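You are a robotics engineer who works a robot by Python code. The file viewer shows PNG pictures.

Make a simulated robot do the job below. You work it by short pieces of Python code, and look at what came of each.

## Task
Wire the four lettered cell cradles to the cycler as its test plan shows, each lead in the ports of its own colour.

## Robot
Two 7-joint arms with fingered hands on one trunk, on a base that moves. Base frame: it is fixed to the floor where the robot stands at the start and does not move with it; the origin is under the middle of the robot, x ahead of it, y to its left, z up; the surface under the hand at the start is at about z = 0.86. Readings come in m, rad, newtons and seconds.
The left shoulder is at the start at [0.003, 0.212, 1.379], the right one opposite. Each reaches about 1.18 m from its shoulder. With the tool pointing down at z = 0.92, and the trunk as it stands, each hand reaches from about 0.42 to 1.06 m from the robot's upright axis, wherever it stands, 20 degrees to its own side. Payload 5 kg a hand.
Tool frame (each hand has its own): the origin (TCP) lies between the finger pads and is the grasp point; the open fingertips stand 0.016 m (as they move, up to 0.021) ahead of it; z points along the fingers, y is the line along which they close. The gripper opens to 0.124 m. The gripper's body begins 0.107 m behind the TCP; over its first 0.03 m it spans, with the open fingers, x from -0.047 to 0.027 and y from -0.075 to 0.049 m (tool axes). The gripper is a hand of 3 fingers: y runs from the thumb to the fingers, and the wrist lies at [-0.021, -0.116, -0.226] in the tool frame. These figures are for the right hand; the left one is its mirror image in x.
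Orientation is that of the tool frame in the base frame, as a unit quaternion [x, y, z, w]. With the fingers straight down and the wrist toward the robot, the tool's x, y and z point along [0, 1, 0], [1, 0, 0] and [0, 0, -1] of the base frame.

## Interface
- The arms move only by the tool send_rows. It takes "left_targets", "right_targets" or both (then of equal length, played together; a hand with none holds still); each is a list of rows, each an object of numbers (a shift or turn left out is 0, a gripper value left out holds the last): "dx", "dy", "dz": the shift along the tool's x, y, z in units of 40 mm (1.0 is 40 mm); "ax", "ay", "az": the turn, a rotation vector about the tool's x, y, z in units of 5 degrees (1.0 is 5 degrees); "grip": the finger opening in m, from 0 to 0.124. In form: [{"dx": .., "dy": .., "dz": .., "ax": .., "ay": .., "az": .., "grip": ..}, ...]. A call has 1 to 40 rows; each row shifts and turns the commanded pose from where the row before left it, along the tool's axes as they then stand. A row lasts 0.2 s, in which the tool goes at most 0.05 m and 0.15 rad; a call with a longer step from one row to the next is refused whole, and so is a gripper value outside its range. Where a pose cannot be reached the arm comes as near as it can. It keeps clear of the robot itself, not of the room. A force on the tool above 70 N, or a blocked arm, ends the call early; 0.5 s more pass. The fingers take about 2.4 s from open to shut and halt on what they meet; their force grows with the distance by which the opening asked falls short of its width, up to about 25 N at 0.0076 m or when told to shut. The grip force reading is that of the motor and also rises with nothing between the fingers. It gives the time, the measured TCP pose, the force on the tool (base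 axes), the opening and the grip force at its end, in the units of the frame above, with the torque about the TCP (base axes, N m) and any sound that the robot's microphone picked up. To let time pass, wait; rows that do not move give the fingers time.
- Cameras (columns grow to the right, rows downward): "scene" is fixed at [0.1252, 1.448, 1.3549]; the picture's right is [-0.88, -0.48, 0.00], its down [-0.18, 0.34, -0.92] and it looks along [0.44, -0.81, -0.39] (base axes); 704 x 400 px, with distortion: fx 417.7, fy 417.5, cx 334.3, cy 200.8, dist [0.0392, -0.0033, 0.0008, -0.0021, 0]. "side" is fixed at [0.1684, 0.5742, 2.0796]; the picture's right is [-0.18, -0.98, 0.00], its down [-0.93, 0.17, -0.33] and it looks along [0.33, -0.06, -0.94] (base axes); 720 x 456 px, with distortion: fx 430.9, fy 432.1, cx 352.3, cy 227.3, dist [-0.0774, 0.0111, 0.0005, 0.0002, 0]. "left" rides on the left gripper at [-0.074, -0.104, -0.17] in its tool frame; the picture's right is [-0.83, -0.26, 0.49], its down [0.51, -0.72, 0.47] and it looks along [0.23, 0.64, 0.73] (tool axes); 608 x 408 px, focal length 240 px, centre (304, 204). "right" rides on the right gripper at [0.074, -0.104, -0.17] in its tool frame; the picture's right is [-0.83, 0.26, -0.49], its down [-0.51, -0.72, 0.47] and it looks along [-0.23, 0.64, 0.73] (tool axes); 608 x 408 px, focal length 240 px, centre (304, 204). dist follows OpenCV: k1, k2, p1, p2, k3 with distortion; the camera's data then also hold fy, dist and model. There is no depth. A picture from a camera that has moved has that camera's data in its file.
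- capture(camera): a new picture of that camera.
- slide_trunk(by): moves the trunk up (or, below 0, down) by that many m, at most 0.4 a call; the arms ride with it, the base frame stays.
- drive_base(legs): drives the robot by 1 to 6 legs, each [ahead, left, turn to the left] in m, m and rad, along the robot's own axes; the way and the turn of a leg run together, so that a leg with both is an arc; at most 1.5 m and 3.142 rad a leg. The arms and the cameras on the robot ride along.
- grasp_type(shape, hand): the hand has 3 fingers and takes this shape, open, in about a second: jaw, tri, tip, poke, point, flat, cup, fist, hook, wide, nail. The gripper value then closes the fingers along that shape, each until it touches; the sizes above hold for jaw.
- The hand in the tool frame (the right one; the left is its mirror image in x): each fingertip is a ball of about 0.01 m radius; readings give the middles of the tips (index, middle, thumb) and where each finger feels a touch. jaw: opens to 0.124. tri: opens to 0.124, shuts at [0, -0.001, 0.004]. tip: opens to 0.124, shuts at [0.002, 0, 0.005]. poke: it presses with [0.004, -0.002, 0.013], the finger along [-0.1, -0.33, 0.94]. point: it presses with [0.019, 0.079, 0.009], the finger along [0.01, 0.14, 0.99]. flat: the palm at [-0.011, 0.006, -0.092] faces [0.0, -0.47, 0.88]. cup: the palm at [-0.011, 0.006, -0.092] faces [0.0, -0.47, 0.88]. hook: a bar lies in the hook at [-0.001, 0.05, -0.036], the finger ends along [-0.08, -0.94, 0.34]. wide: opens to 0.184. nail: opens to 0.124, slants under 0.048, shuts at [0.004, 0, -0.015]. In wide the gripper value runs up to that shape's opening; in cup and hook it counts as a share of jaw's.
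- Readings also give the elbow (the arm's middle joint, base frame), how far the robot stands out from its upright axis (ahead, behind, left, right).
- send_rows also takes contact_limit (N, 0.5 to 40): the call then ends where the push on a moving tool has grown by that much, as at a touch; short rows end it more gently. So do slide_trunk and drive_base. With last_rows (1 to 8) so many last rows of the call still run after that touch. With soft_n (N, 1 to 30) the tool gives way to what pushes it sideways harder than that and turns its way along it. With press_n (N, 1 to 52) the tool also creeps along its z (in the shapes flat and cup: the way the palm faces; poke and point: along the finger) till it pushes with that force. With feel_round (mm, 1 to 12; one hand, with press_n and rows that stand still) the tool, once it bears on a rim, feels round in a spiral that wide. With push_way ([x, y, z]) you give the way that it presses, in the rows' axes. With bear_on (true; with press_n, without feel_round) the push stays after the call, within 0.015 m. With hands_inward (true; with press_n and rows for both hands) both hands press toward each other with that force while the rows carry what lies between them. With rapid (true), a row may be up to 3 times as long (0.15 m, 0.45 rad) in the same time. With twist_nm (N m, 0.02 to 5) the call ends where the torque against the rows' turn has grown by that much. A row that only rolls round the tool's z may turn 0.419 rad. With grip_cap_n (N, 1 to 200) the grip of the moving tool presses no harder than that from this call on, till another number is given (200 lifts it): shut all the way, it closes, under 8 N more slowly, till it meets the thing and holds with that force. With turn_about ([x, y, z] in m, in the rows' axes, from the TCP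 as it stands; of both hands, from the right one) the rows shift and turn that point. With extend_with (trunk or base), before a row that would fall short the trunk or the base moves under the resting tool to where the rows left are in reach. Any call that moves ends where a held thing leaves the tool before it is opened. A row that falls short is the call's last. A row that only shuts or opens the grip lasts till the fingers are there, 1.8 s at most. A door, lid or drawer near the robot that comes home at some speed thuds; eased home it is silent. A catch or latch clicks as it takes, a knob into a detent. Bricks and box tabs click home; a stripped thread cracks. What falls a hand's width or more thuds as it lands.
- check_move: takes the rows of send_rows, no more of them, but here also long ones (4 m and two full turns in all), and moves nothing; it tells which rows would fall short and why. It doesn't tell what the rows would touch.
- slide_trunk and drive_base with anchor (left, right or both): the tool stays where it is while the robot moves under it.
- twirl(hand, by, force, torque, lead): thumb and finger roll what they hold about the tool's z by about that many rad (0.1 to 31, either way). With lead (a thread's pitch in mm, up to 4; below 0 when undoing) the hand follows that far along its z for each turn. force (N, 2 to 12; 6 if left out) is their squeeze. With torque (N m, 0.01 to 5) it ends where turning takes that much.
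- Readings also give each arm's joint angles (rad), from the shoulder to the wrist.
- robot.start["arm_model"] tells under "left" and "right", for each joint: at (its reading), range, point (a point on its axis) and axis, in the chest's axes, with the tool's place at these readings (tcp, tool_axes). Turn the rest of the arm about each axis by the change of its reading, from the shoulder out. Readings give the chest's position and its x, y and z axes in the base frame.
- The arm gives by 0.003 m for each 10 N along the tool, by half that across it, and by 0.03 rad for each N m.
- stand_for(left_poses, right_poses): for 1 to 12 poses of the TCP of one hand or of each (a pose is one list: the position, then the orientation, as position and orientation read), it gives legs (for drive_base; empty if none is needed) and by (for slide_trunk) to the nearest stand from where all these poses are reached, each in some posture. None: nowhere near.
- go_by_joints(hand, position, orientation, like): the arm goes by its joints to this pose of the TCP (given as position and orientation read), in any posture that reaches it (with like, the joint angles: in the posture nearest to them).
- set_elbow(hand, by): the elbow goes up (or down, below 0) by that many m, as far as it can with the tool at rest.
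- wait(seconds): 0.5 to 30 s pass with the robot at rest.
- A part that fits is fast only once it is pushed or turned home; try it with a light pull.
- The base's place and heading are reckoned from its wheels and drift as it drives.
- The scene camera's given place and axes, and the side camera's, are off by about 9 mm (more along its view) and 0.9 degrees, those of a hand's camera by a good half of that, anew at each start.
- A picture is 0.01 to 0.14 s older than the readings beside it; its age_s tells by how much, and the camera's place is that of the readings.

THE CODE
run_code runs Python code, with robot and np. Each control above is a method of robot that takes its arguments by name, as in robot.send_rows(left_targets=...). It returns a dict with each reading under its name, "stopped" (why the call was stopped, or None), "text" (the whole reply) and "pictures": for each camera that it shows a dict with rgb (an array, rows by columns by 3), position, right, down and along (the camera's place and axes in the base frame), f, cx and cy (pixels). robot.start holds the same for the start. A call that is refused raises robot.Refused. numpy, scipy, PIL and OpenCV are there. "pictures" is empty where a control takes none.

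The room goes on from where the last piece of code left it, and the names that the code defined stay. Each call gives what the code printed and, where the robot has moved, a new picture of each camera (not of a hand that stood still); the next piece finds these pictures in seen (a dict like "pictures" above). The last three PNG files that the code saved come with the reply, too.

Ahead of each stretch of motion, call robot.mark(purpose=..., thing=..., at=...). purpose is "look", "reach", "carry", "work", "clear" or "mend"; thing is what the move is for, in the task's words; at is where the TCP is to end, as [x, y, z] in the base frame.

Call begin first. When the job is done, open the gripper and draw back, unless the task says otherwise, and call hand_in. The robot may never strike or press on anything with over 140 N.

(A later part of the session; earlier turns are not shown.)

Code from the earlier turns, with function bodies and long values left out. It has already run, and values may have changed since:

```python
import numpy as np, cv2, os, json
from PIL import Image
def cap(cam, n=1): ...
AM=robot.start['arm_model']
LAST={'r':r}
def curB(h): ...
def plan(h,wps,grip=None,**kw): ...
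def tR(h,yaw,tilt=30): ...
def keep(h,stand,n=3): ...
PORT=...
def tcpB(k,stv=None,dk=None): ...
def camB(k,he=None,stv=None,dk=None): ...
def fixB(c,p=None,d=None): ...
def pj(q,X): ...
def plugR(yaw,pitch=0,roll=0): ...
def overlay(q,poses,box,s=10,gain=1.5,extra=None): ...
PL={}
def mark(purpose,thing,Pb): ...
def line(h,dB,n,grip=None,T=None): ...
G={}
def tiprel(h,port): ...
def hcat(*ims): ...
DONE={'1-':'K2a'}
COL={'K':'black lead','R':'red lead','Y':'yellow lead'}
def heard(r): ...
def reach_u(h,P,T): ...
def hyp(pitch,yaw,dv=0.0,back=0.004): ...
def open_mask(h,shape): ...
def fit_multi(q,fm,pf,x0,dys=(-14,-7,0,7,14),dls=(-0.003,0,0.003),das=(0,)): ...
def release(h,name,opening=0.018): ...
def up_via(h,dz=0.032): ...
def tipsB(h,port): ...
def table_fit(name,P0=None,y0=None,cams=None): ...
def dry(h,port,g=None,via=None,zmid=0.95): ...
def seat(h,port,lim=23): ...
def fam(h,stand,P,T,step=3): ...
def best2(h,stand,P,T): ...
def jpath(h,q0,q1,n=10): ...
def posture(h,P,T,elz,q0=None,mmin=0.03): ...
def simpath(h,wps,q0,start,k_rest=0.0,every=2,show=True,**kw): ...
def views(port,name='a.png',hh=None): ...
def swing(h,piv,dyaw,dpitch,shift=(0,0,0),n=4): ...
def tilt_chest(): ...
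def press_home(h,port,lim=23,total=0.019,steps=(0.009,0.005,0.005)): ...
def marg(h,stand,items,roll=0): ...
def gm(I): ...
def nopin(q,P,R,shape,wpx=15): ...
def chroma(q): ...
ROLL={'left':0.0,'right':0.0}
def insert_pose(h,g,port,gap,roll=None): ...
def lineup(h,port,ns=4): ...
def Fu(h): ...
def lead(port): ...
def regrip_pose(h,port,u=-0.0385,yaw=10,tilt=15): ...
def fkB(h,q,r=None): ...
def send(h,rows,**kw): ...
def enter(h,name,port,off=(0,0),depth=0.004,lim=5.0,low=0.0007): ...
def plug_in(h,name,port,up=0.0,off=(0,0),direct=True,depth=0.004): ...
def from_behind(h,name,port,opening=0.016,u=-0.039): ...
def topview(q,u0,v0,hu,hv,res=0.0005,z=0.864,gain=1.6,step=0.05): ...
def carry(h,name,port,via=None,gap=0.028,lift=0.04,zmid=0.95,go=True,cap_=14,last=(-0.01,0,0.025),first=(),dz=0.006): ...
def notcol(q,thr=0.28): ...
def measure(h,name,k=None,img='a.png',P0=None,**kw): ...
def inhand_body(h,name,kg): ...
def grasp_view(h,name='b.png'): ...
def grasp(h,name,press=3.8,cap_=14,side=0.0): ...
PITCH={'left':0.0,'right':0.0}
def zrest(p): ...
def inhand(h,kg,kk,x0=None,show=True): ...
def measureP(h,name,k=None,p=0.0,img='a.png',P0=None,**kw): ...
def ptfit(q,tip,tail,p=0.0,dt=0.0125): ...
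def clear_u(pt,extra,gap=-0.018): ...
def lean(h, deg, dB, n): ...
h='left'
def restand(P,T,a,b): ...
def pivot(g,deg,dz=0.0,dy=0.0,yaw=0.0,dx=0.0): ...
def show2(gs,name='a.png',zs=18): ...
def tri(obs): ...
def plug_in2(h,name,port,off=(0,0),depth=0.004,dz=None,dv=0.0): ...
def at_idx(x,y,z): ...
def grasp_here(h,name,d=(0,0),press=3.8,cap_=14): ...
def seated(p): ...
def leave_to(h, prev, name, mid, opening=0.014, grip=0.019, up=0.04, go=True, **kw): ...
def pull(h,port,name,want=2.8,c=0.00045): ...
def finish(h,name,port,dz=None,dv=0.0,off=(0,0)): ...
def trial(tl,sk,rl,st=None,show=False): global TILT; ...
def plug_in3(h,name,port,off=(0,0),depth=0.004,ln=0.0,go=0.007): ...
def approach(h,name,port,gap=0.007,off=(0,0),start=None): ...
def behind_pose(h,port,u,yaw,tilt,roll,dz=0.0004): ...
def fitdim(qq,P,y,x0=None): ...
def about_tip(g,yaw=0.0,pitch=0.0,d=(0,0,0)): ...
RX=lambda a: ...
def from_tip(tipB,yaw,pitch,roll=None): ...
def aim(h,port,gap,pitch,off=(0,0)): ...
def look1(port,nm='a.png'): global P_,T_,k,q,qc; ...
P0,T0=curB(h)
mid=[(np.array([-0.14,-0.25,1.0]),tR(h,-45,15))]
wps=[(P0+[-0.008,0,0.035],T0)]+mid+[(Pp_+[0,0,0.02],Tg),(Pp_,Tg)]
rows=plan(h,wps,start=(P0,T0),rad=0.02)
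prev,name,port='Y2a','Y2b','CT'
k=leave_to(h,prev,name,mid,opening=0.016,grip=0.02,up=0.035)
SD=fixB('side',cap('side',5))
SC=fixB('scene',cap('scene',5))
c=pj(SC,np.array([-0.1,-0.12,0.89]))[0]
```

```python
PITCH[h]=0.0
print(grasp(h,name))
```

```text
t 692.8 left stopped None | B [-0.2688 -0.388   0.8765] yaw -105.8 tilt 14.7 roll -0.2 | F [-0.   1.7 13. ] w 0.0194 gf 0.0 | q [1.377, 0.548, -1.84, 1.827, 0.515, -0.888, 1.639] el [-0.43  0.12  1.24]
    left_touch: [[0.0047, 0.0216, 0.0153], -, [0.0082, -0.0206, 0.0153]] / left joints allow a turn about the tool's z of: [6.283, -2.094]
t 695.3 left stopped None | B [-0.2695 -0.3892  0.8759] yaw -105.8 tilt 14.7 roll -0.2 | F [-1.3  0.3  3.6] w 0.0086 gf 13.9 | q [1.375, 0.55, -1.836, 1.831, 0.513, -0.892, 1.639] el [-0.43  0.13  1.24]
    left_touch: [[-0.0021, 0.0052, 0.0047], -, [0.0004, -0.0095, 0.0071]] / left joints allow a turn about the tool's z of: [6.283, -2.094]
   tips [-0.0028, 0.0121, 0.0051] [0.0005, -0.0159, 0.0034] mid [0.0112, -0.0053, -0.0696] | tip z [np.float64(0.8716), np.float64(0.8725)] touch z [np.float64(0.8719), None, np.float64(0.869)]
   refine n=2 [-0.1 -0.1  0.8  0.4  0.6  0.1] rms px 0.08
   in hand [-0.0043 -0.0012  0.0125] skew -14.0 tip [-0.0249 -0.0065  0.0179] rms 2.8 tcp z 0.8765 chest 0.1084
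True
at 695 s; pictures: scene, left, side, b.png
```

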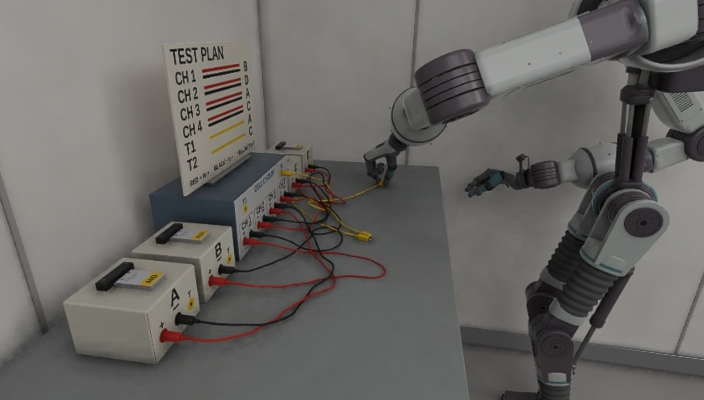

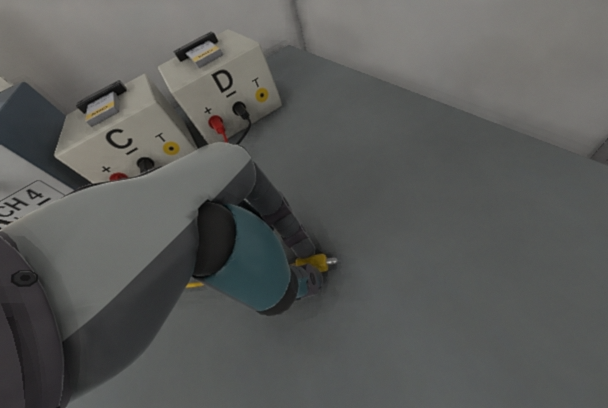

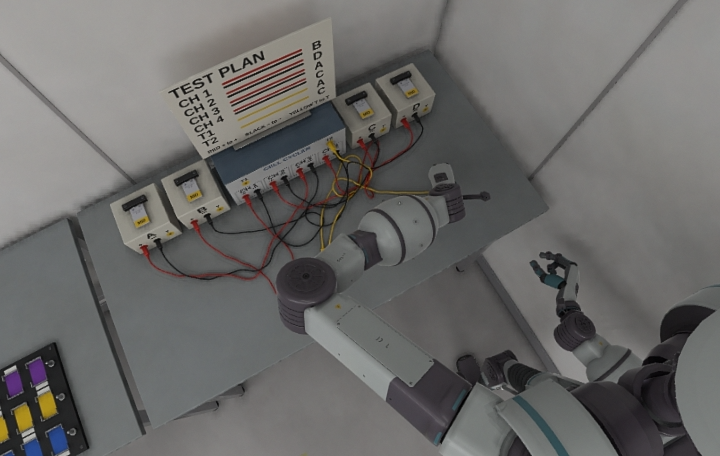

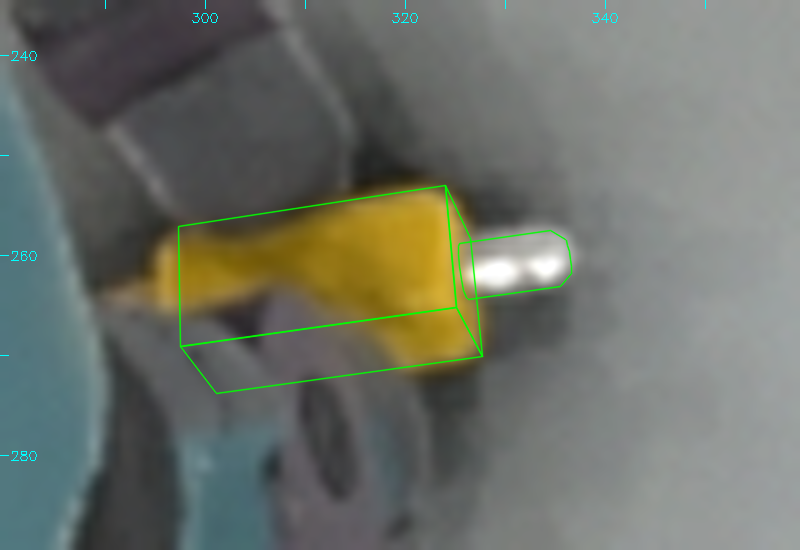

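```python
k=carry(h,name,port,via=[(np.array([-0.20,-0.375,0.935]),tR(h,-55,15)),(np.array([-0.12,-0.338,0.937]),plugR(0,0,ROLL[h]*0.6)@tR(h,-2,15))],lift=0.045,last=(-0.008,0,0.024),dz=0.003)
```

```text
t 700.4 left stopped None | B [-0.0577 -0.3195  0.905 ] yaw 14.3 tilt 11.3 roll -12.5 | F [-0.9  0.4 -0.1] w 0.006 gf 6.8 | q [1.264, 0.094, -1.299, 0.895, 0.775, -1.803, 2.751] el [-0.41 -0.09  1.2 ]
    left_touch: [[-0.0017, 0.0049, 0.0042], -, [-0.0022, -0.0076, 0.0039]] / left joints allow a turn about the tool's z of: [6.283, -0.524]
   tips [-0.0028, 0.0129, 0.0053] [-0.0014, -0.0158, 0.0043] mid [0.0122, -0.0031, -0.0725] | tip z [np.float64(0.8977), np.float64(0.9045)] touch z [np.float64(0.9002), None, np.float64(0.9033)]
   in hand [-0.0042 -0.0006  0.0125] skew -8.4 tip [-0.0253 -0.0038  0.018 ] rms 7.8 [6.3 6.2 6.3 9.1 6.2] tcp z at grasp 0.8765
   tip moved in hand [-0.4  2.6  0.1] tip-port [-28.3   2.1  -1.1] [] chest 0.1073
at 700 s; pictures: scene, right, left, side, a.png
```

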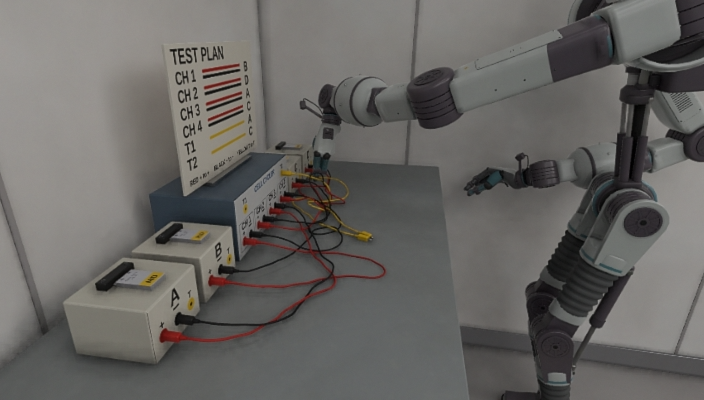

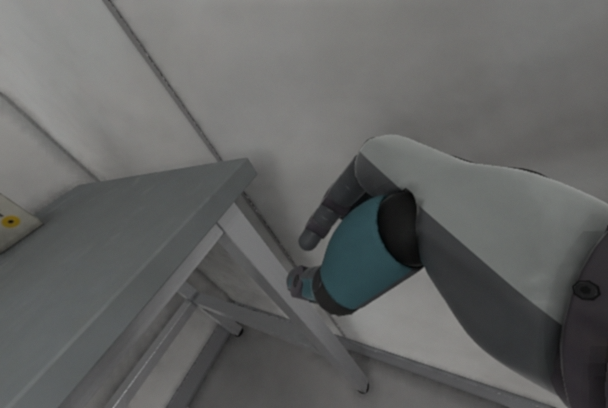

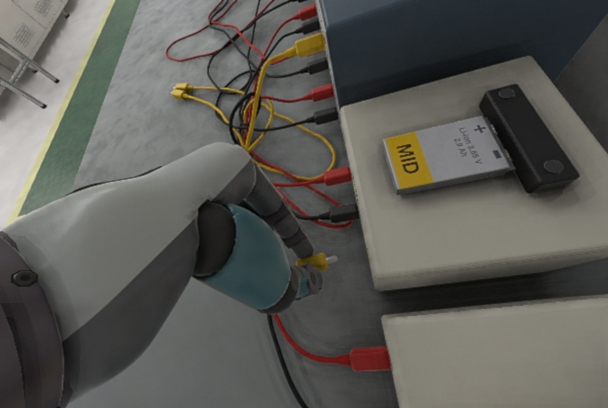

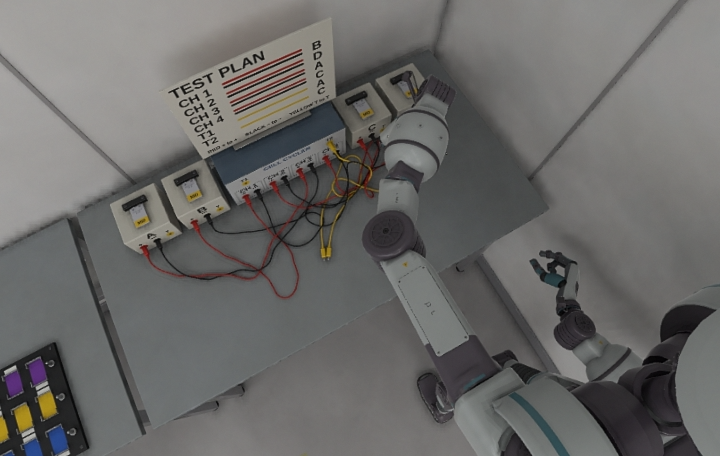

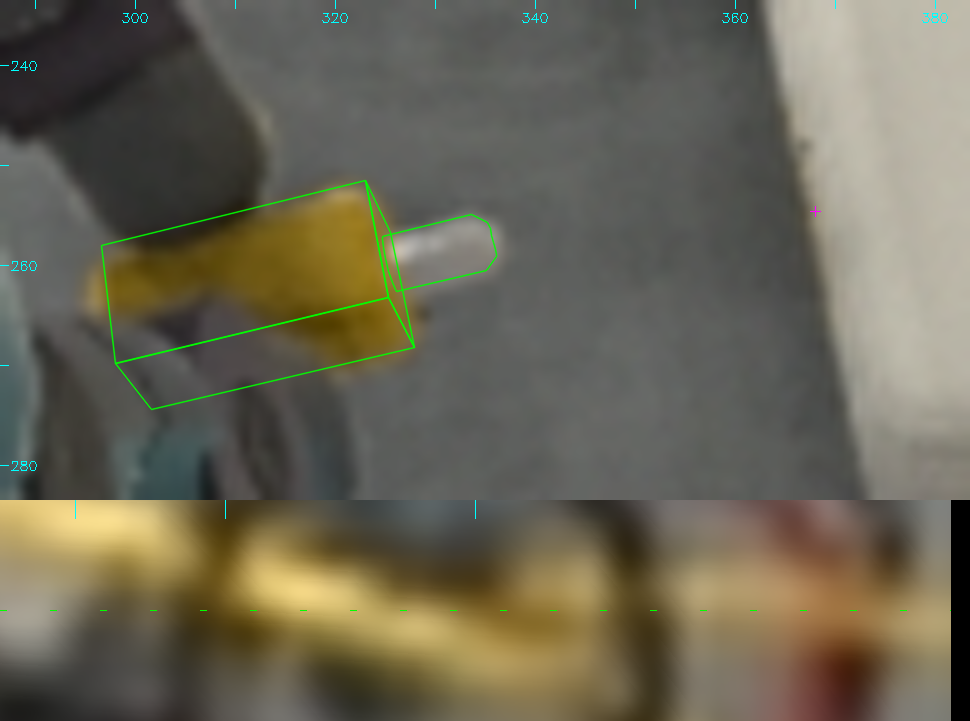

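```python
qc=fixB('scene',cap('scene',3)); q=camB(k); P_,T_=tcpB(k)
show2([None,G[h]],zs=20)
```

```text
tip-port [-28.3   2.1  -1.1] pitch -1.6 yaw 5.3
at 700 s; pictures: a.png
```

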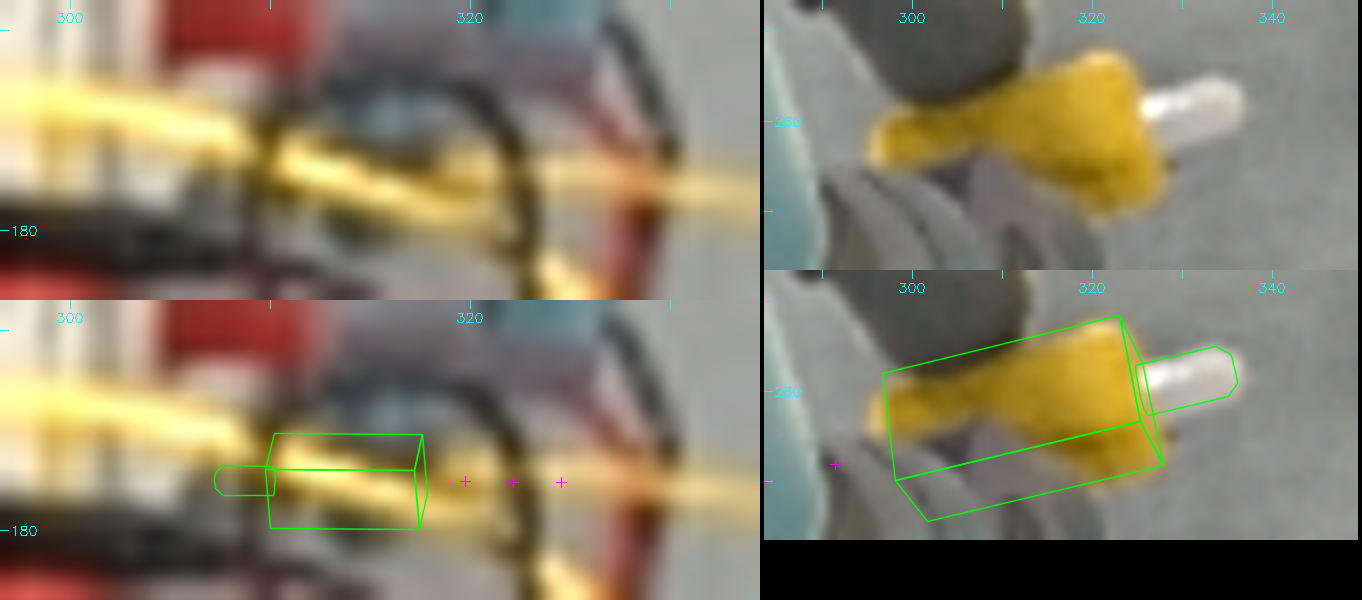

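```python
CHK=0.02
ok=enter(h,name,port,off=(0,0.0003),depth=0.0035,low=0.0)
print(ok,tipsB(h,port).tolist())
k=keep(h,1,1); k['obs']={}; q=camB(k); P_,T_=tcpB(k)
Image.fromarray(overlay(q,[(P_+T_@G[h][0],T_@G[h][1])],(284,238,350,280),12,gain=2.0,extra=[PORT[port][None]])).save('a.png')
```

```text
t 701.5 left stopped None | B [-0.0367 -0.3195  0.9046] yaw 9.1 tilt 13.2 roll -13.2 | F [ 0.3 -0.1  0. ] w 0.0069 gf 6.6 | q [1.286, 0.098, -1.335, 0.871, 0.768, -1.723, 2.674] el [-0.41 -0.09  1.21]
    left_touch: [[-0.0023, 0.0051, 0.0053], -, [-0.0029, -0.008, 0.0042]] / left joints allow a turn about the tool's z of: [4.363, -0.873]
   tip [-7.4  0.4 -0.2] chest 0.1096
t 703.1 left stopped None | B [-0.0279 -0.3185  0.9054] yaw 9.2 tilt 13.1 roll -13.3 | F [-3.2  0.7  1.1] w 0.0065 gf 13.8 | q [1.293, 0.08, -1.332, 0.824, 0.766, -1.707, 2.651] el [-0.41 -0.09  1.2 ]
    left_touch: [[-0.0025, 0.0072, 0.0041], -, [-0.0009, -0.0076, 0.0043]] / left joints allow a turn about the tool's z of: [4.189, -0.524]
   tip [1.4 1.4 0.5]
True [[-25.8, 14.6, 4.4], [-24.6, -12.7, 11.0]]
at 703 s; pictures: scene, left, side, a.png
```

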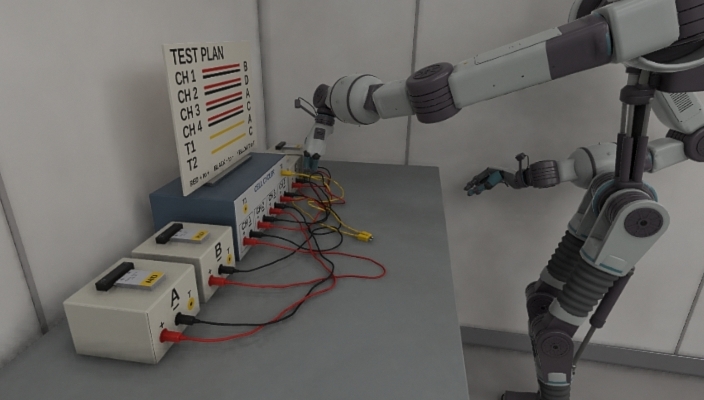

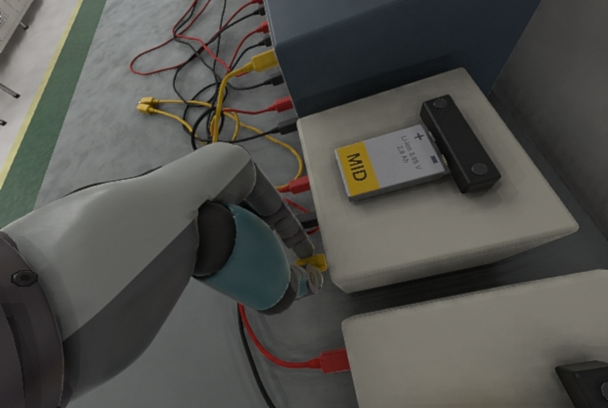

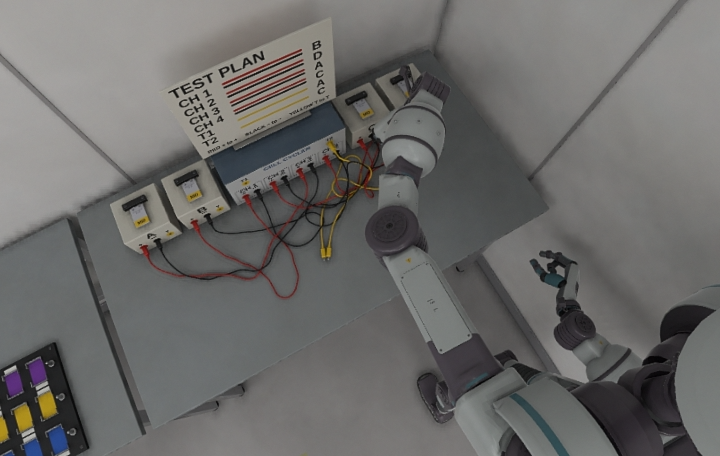

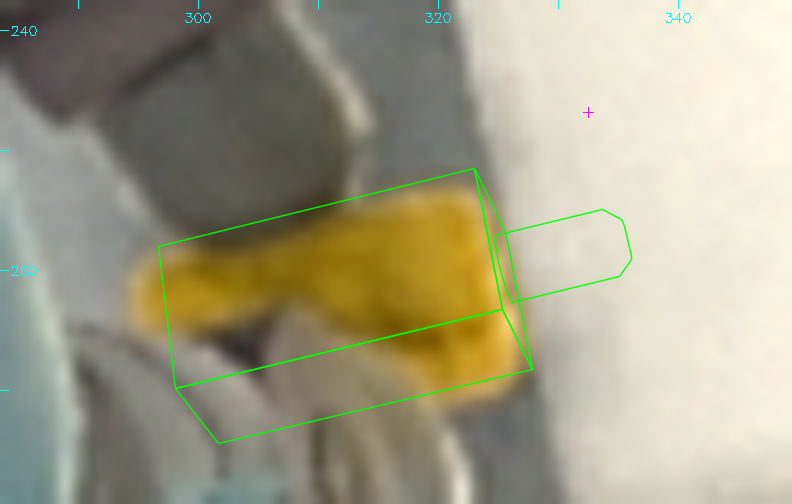

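```python
k=keep(h,3,2); k['obs']={}; q=camB(k); P_,T_=tcpB(k)
gs=[seated(p) for p in('C+','C-','D+','4-','4+','T2')]+[(P_+T_@G[h][0],T_@G[h][1])]
Image.fromarray(hcat(overlay(q,gs,(270,160,350,290),7,gain=2.0,extra=[PORT[port][None]]),overlay(q,gs,(300,330,370,390),10,gain=2.0))).save('a.png')
```

```text
at 703 s; pictures: a.png
```

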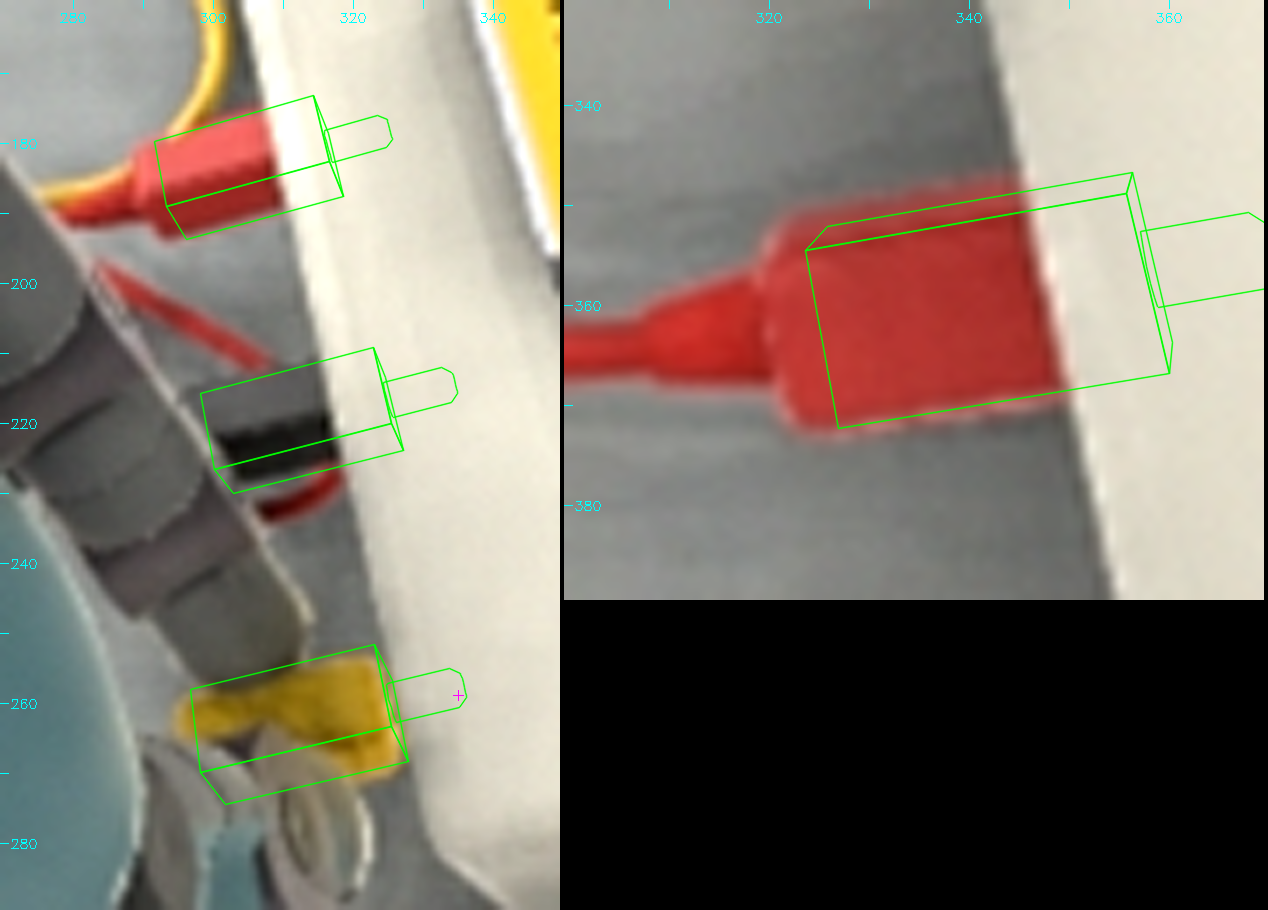

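```python
mark('work',COL[name[0]],curB(h)[0]+[0.008,0,0])
r=send(h,line(h,[0.0045,-0.0007,-0.0005],3),contact_limit=9,grip_cap_n=20); print(tiprel(h,port),heard(r),tipsB(h,port).tolist())
k=keep(h,3,1); k['obs']={}; q=camB(k); P_,T_=tcpB(k)
Image.fromarray(overlay(q,[(P_+T_@G[h][0],T_@G[h][1])],(284,238,350,280),12,gain=2.0,extra=[PORT[port][None]])).save('a.png')
```

```text
t 704.0 left stopped None | B [-0.0252 -0.3188  0.9058] yaw 9.2 tilt 13.0 roll -13.1 | F [-8.   0.7  0.8] w 0.0074 gf 20.5 | q [1.299, 0.07, -1.33, 0.798, 0.764, -1.7, 2.639] el [-0.41 -0.1   1.21]
    left_touch: [[-0.0023, 0.0056, 0.0048], -, [0.0006, -0.0071, 0.0037]] / left joints allow a turn about the tool's z of: [4.189, -0.524]
[4.  1.2 0.8]  [[-23.1, 14.3, 4.9], [-22.6, -11.1, 11.7]]
at 704 s; pictures: scene, side, a.png
```

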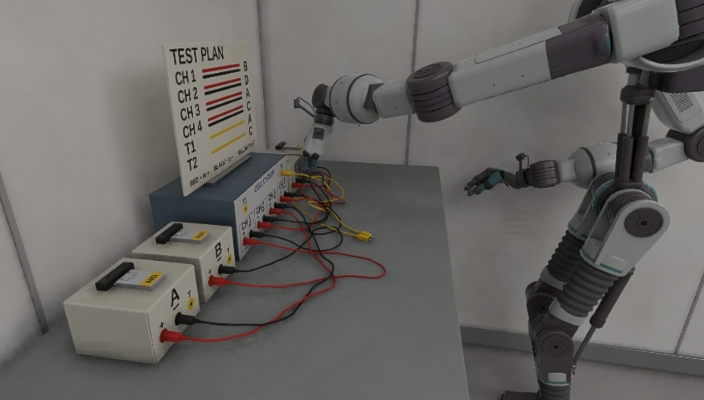

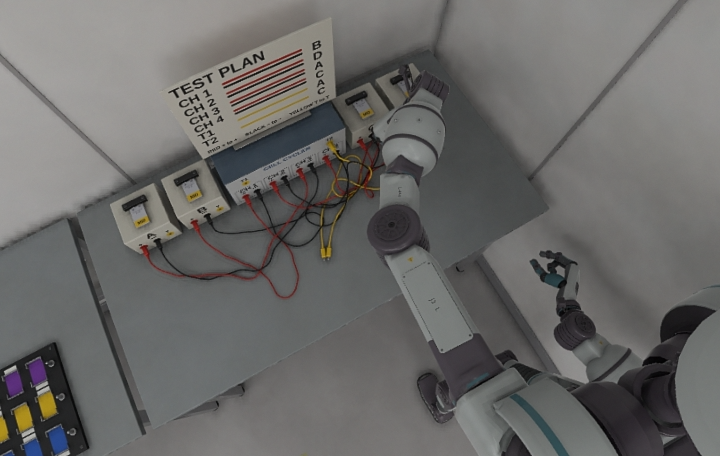

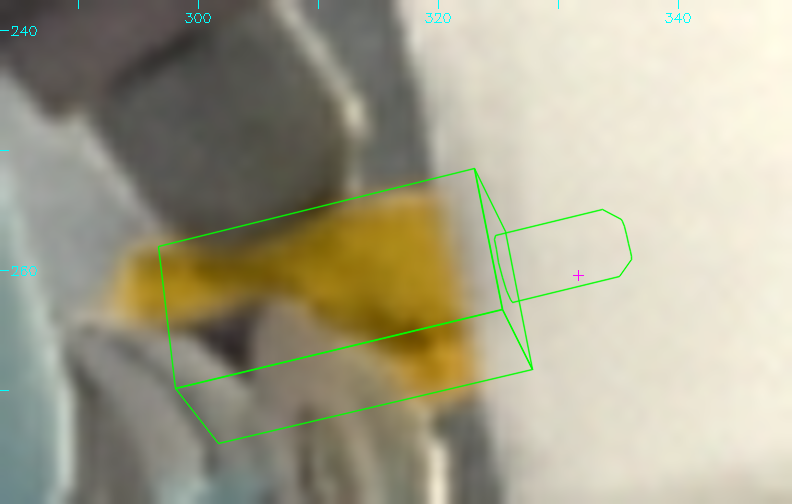

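```python
r=send(h,line(h,[0.0125,lead(port)*0.5-0.0005,-0.0012],7),contact_limit=18,grip_cap_n=24); print(tiprel(h,port),heard(r),tipsB(h,port).tolist())
if 'snap' in heard(r): print(pull(h,port,name))
k=keep(h,3,1); k['obs']={}; q=camB(k); P_,T_=tcpB(k)
Image.fromarray(overlay(q,[(P_+T_@G[h][0],T_@G[h][1]),seated(port)],(274,232,350,284),11,gain=2.0,extra=[PORT[port][None]])).save('a.png')
```

```text
t 705.7 left stopped None | B [-0.0153 -0.3187  0.9058] yaw 9.3 tilt 12.8 roll -13.0 | F [-16.    2.3  -0.1] w 0.0066 gf 24.3 | q [1.307, 0.037, -1.326, 0.721, 0.761, -1.676, 2.606] el [-0.41 -0.11  1.21]
    left_touch: [[-0.0036, 0.0078, 0.0045], -, [0.0026, -0.0028, 0.0016]] / left joints allow a turn about the tool's z of: [4.014, -0.349] / heard: snap
[13.9  1.3  0.7] heard: snap [[-10.5, 16.2, 3.0], [-17.9, -9.3, 11.8]]
t 706.9 left stopped None | B [-0.0161 -0.3209  0.9044] yaw 9.1 tilt 13.2 roll -13.2 | F [ 0.3 -0.   1.9] w 0.0073 gf 15.2 | q [1.3, 0.051, -1.326, 0.756, 0.756, -1.681, 2.621] el [-0.41 -0.11  1.21]
    left_touch: [[-0.0016, 0.0065, 0.0051], -, [0.0015, -0.0057, 0.0034]] / left joints allow a turn about the tool's z of: [4.014, -0.524]
   pull 0.3 N
t 708.3 left stopped None | B [-0.018  -0.3212  0.9053] yaw 9.0 tilt 13.2 roll -13.2 | F [1.2 0.8 1.1] w 0.0062 gf 6.7 | q [1.299, 0.056, -1.325, 0.768, 0.756, -1.686, 2.625] el [-0.41 -0.11  1.21]
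    left_touch: [[-0.0026, 0.0056, 0.0042], -, [-0.0004, -0.0069, 0.0039]] / left joints allow a turn about the tool's z of: [4.014, -0.524]
   pull 1.2 N
False
at 708 s; pictures: scene, left, side, a.png
```

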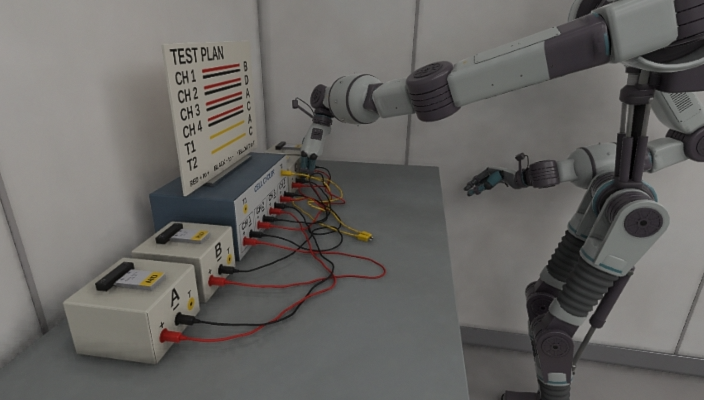

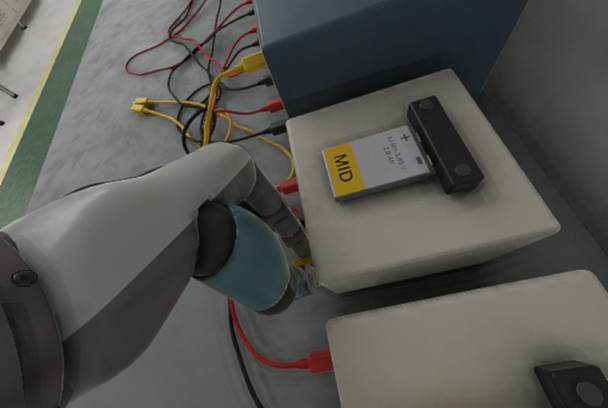

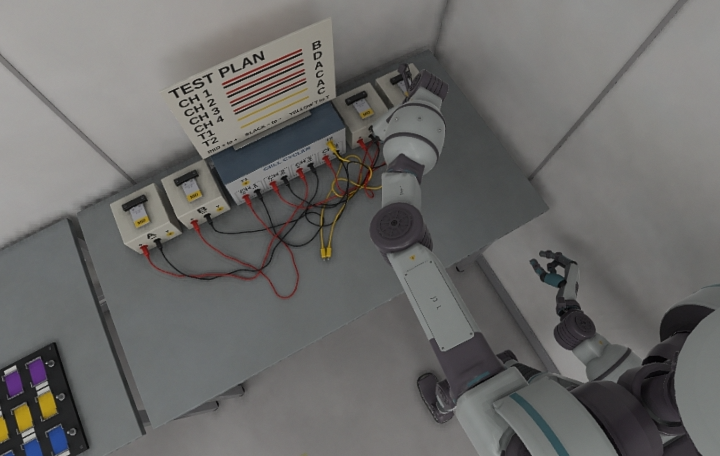

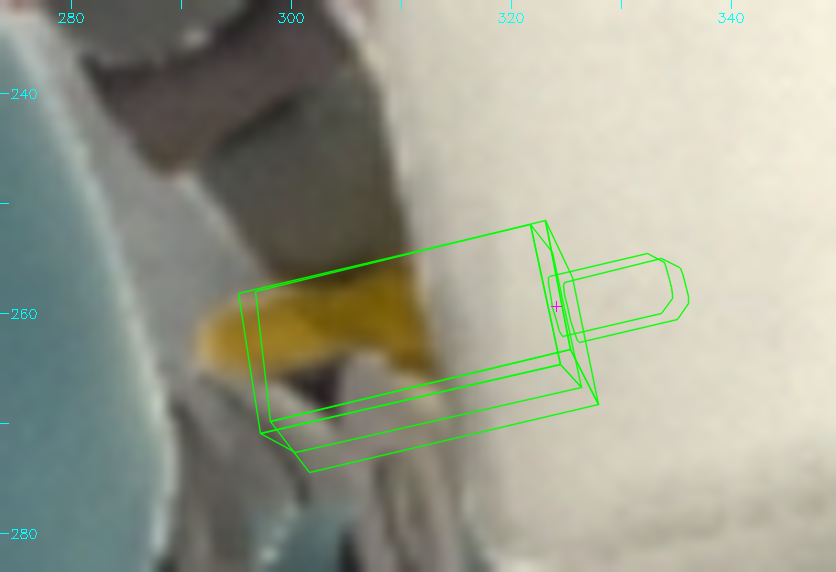

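```python
mark('work',COL[name[0]],curB(h)[0]+[-0.003,0,0])
r=send(h,line(h,[-0.003,0,0],2)+[{},{}]); print(Fu(h),heard(r),r['left_mean force'])
k=keep(h,3,1); k['obs']={}; q=camB(k); P_,T_=tcpB(k)
Image.fromarray(overlay(q,[seated(port)],(274,232,350,284),11,gain=2.0,extra=[PORT[port][None]])).save('a.png')
if Fu(h)>1.5 and not heard(r): DONE[port]=name
print(sorted(DONE))
```

```text
t 709.6 left stopped None | B [-0.0204 -0.3193  0.9041] yaw 9.1 tilt 13.2 roll -13.2 | F [ 5.3 -0.2 -0.7] w 0.0065 gf 15.0 | q [1.295, 0.063, -1.323, 0.784, 0.754, -1.691, 2.632] el [-0.41 -0.1   1.21]
    left_touch: [[-0.0023, 0.0062, 0.0047], -, [0.0001, -0.0072, 0.0042]] / left joints allow a turn about the tool's z of: [4.189, -0.524]
5.310334322283849  [4.7, 1.25, -0.54]
['1+', '1-', '2+', '2-', '3+', '3-', '4+', '4-', 'A+', 'A-', 'B+', 'B-', 'C+', 'C-', 'CT', 'D+', 'D-', 'T2']
at 710 s; pictures: scene, side, a.png
```

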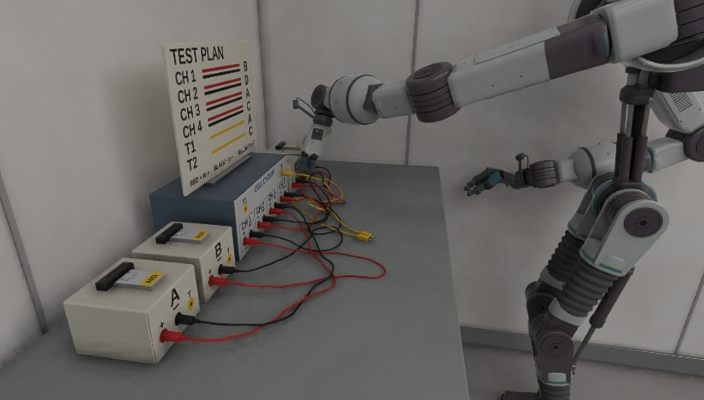

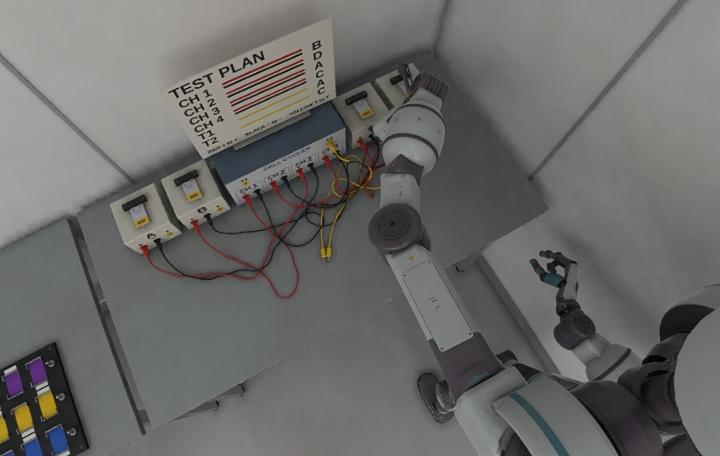

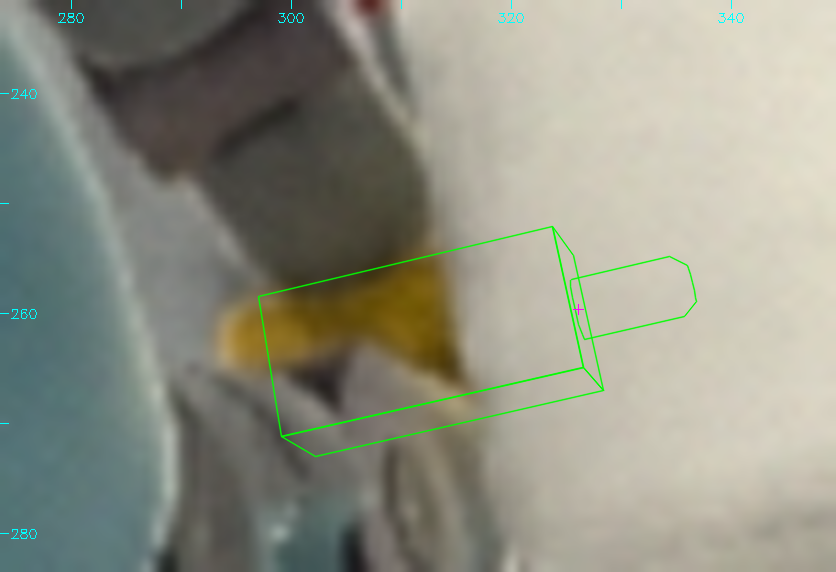

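```python
SD=fixB('side',cap('side',8)); SC=fixB('scene',cap('scene',8))
Image.fromarray(hcat(topview(SD,-0.255,0.015,0.045,0.04,0.00012,0.869,1.4,0.01),topview(SC,-0.255,0.015,0.045,0.04,0.00012,0.869,1.4,0.01))).save('a.png')
Image.fromarray(topview(SD,-0.15,0.1,0.19,0.38,0.0006,0.8655,1.7,0.05)).save('b.png')
c=pj(SC,np.array([-0.12,-0.02,0.88]))[0]
Image.fromarray(overlay(SC,[],(c[0]-65,c[1]-50,c[0]+70,c[1]+50),8,gain=1.9)).save('c.png')
```

```text
at 710 s; pictures: a.png, b.png, c.png
```

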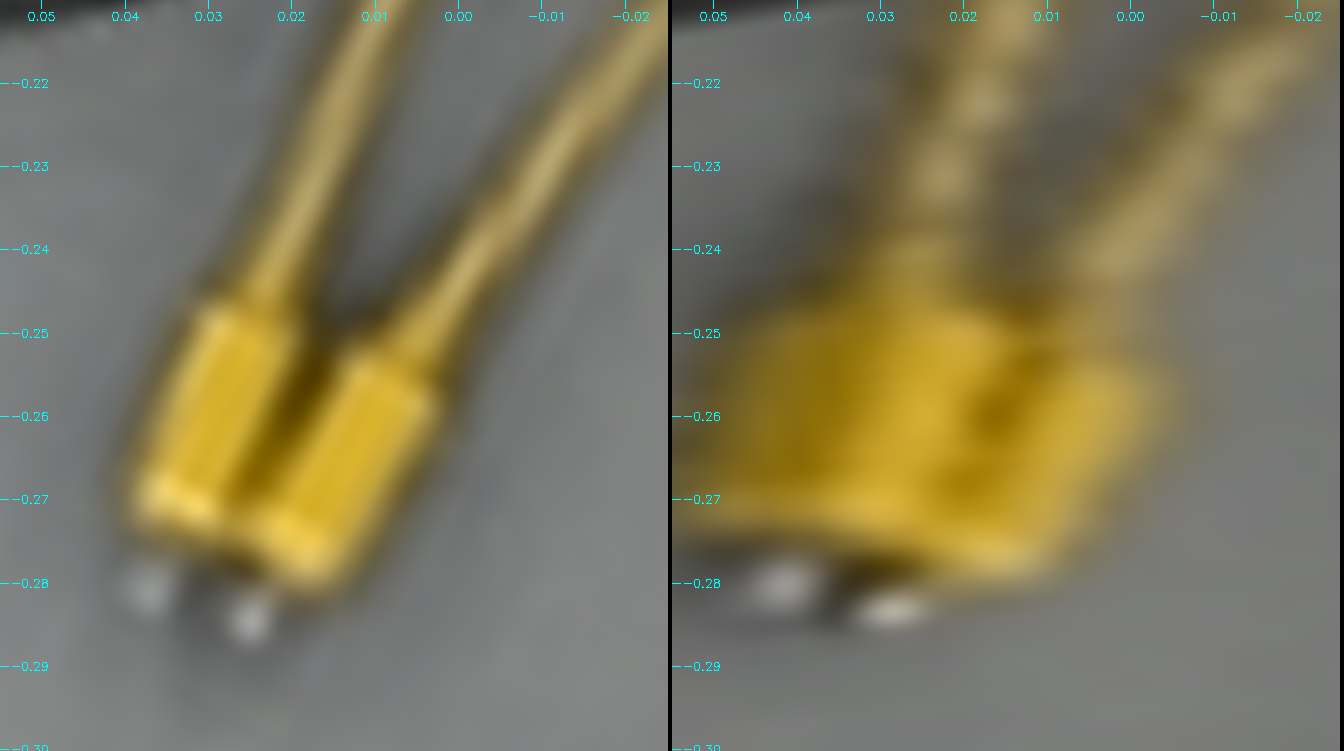

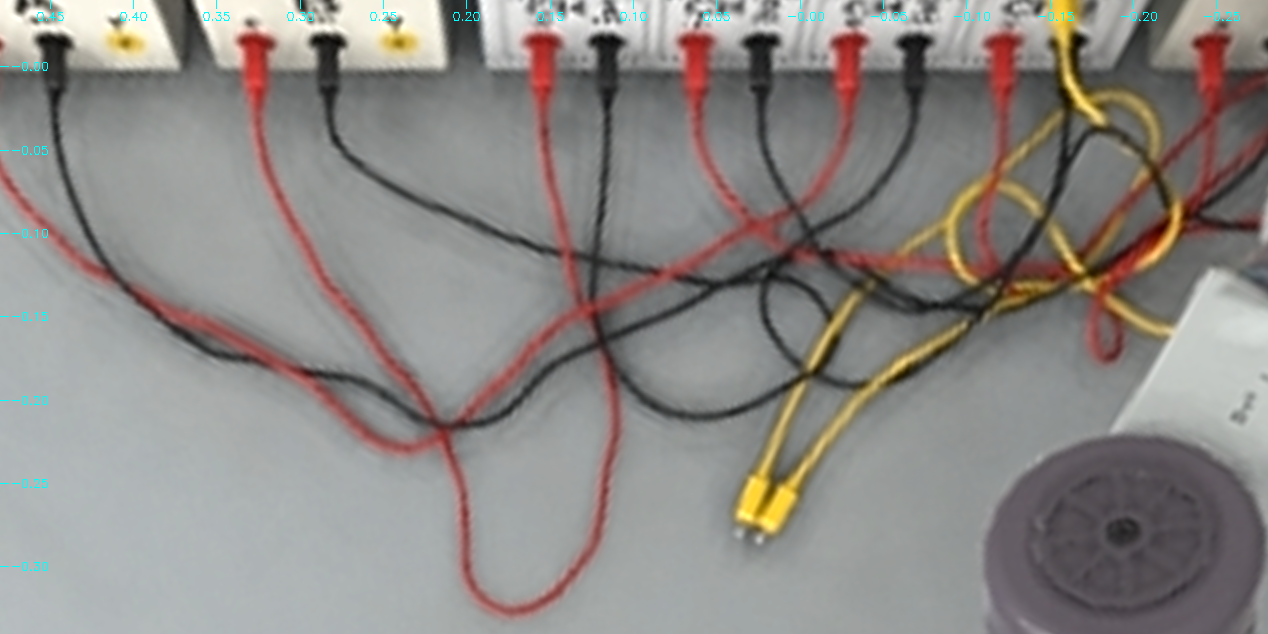

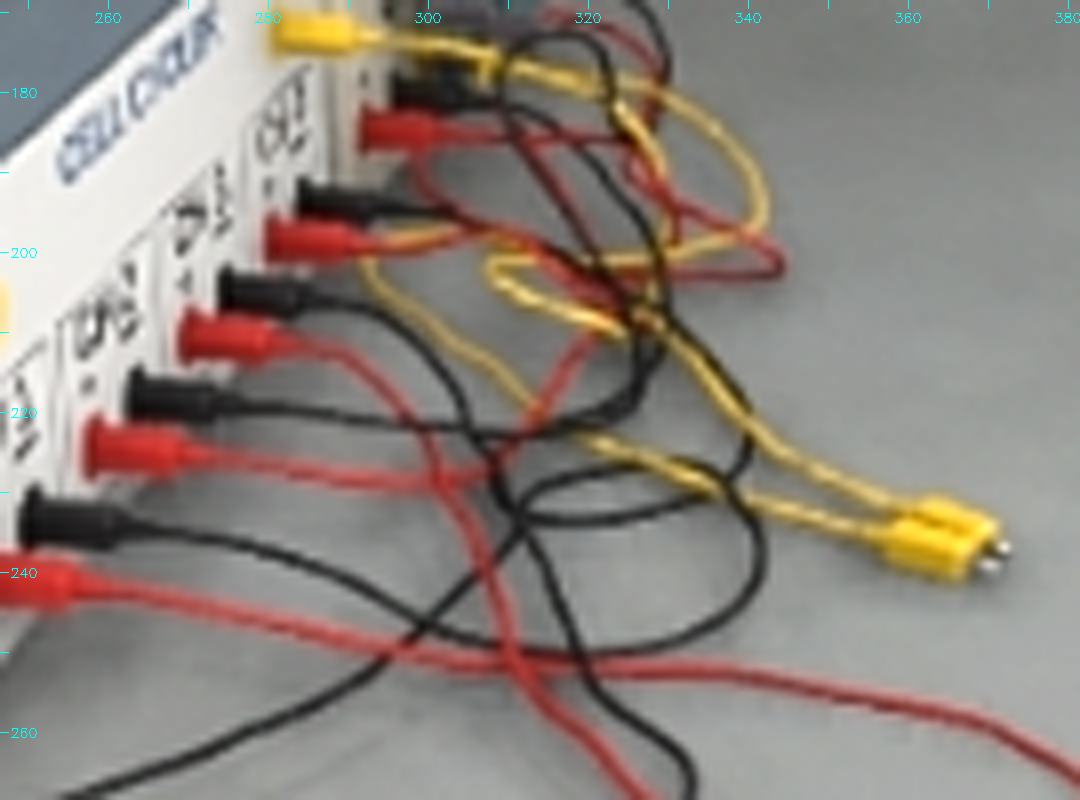

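```python
k=keep(h,3,8); k['obs']={}; q=camB(k)
Image.fromarray(overlay(q,[],(165,75,305,205),8,gain=2.0)).save('a.png')
c=pj(SD,np.array([-0.11,-0.11,0.87]))[0]
Image.fromarray(overlay(SD,[],(c[0]-45,c[1]-35,c[0]+45,c[1]+35),13,gain=1.7)).save('b.png')
```

```text
at 710 s; pictures: a.png, b.png
```

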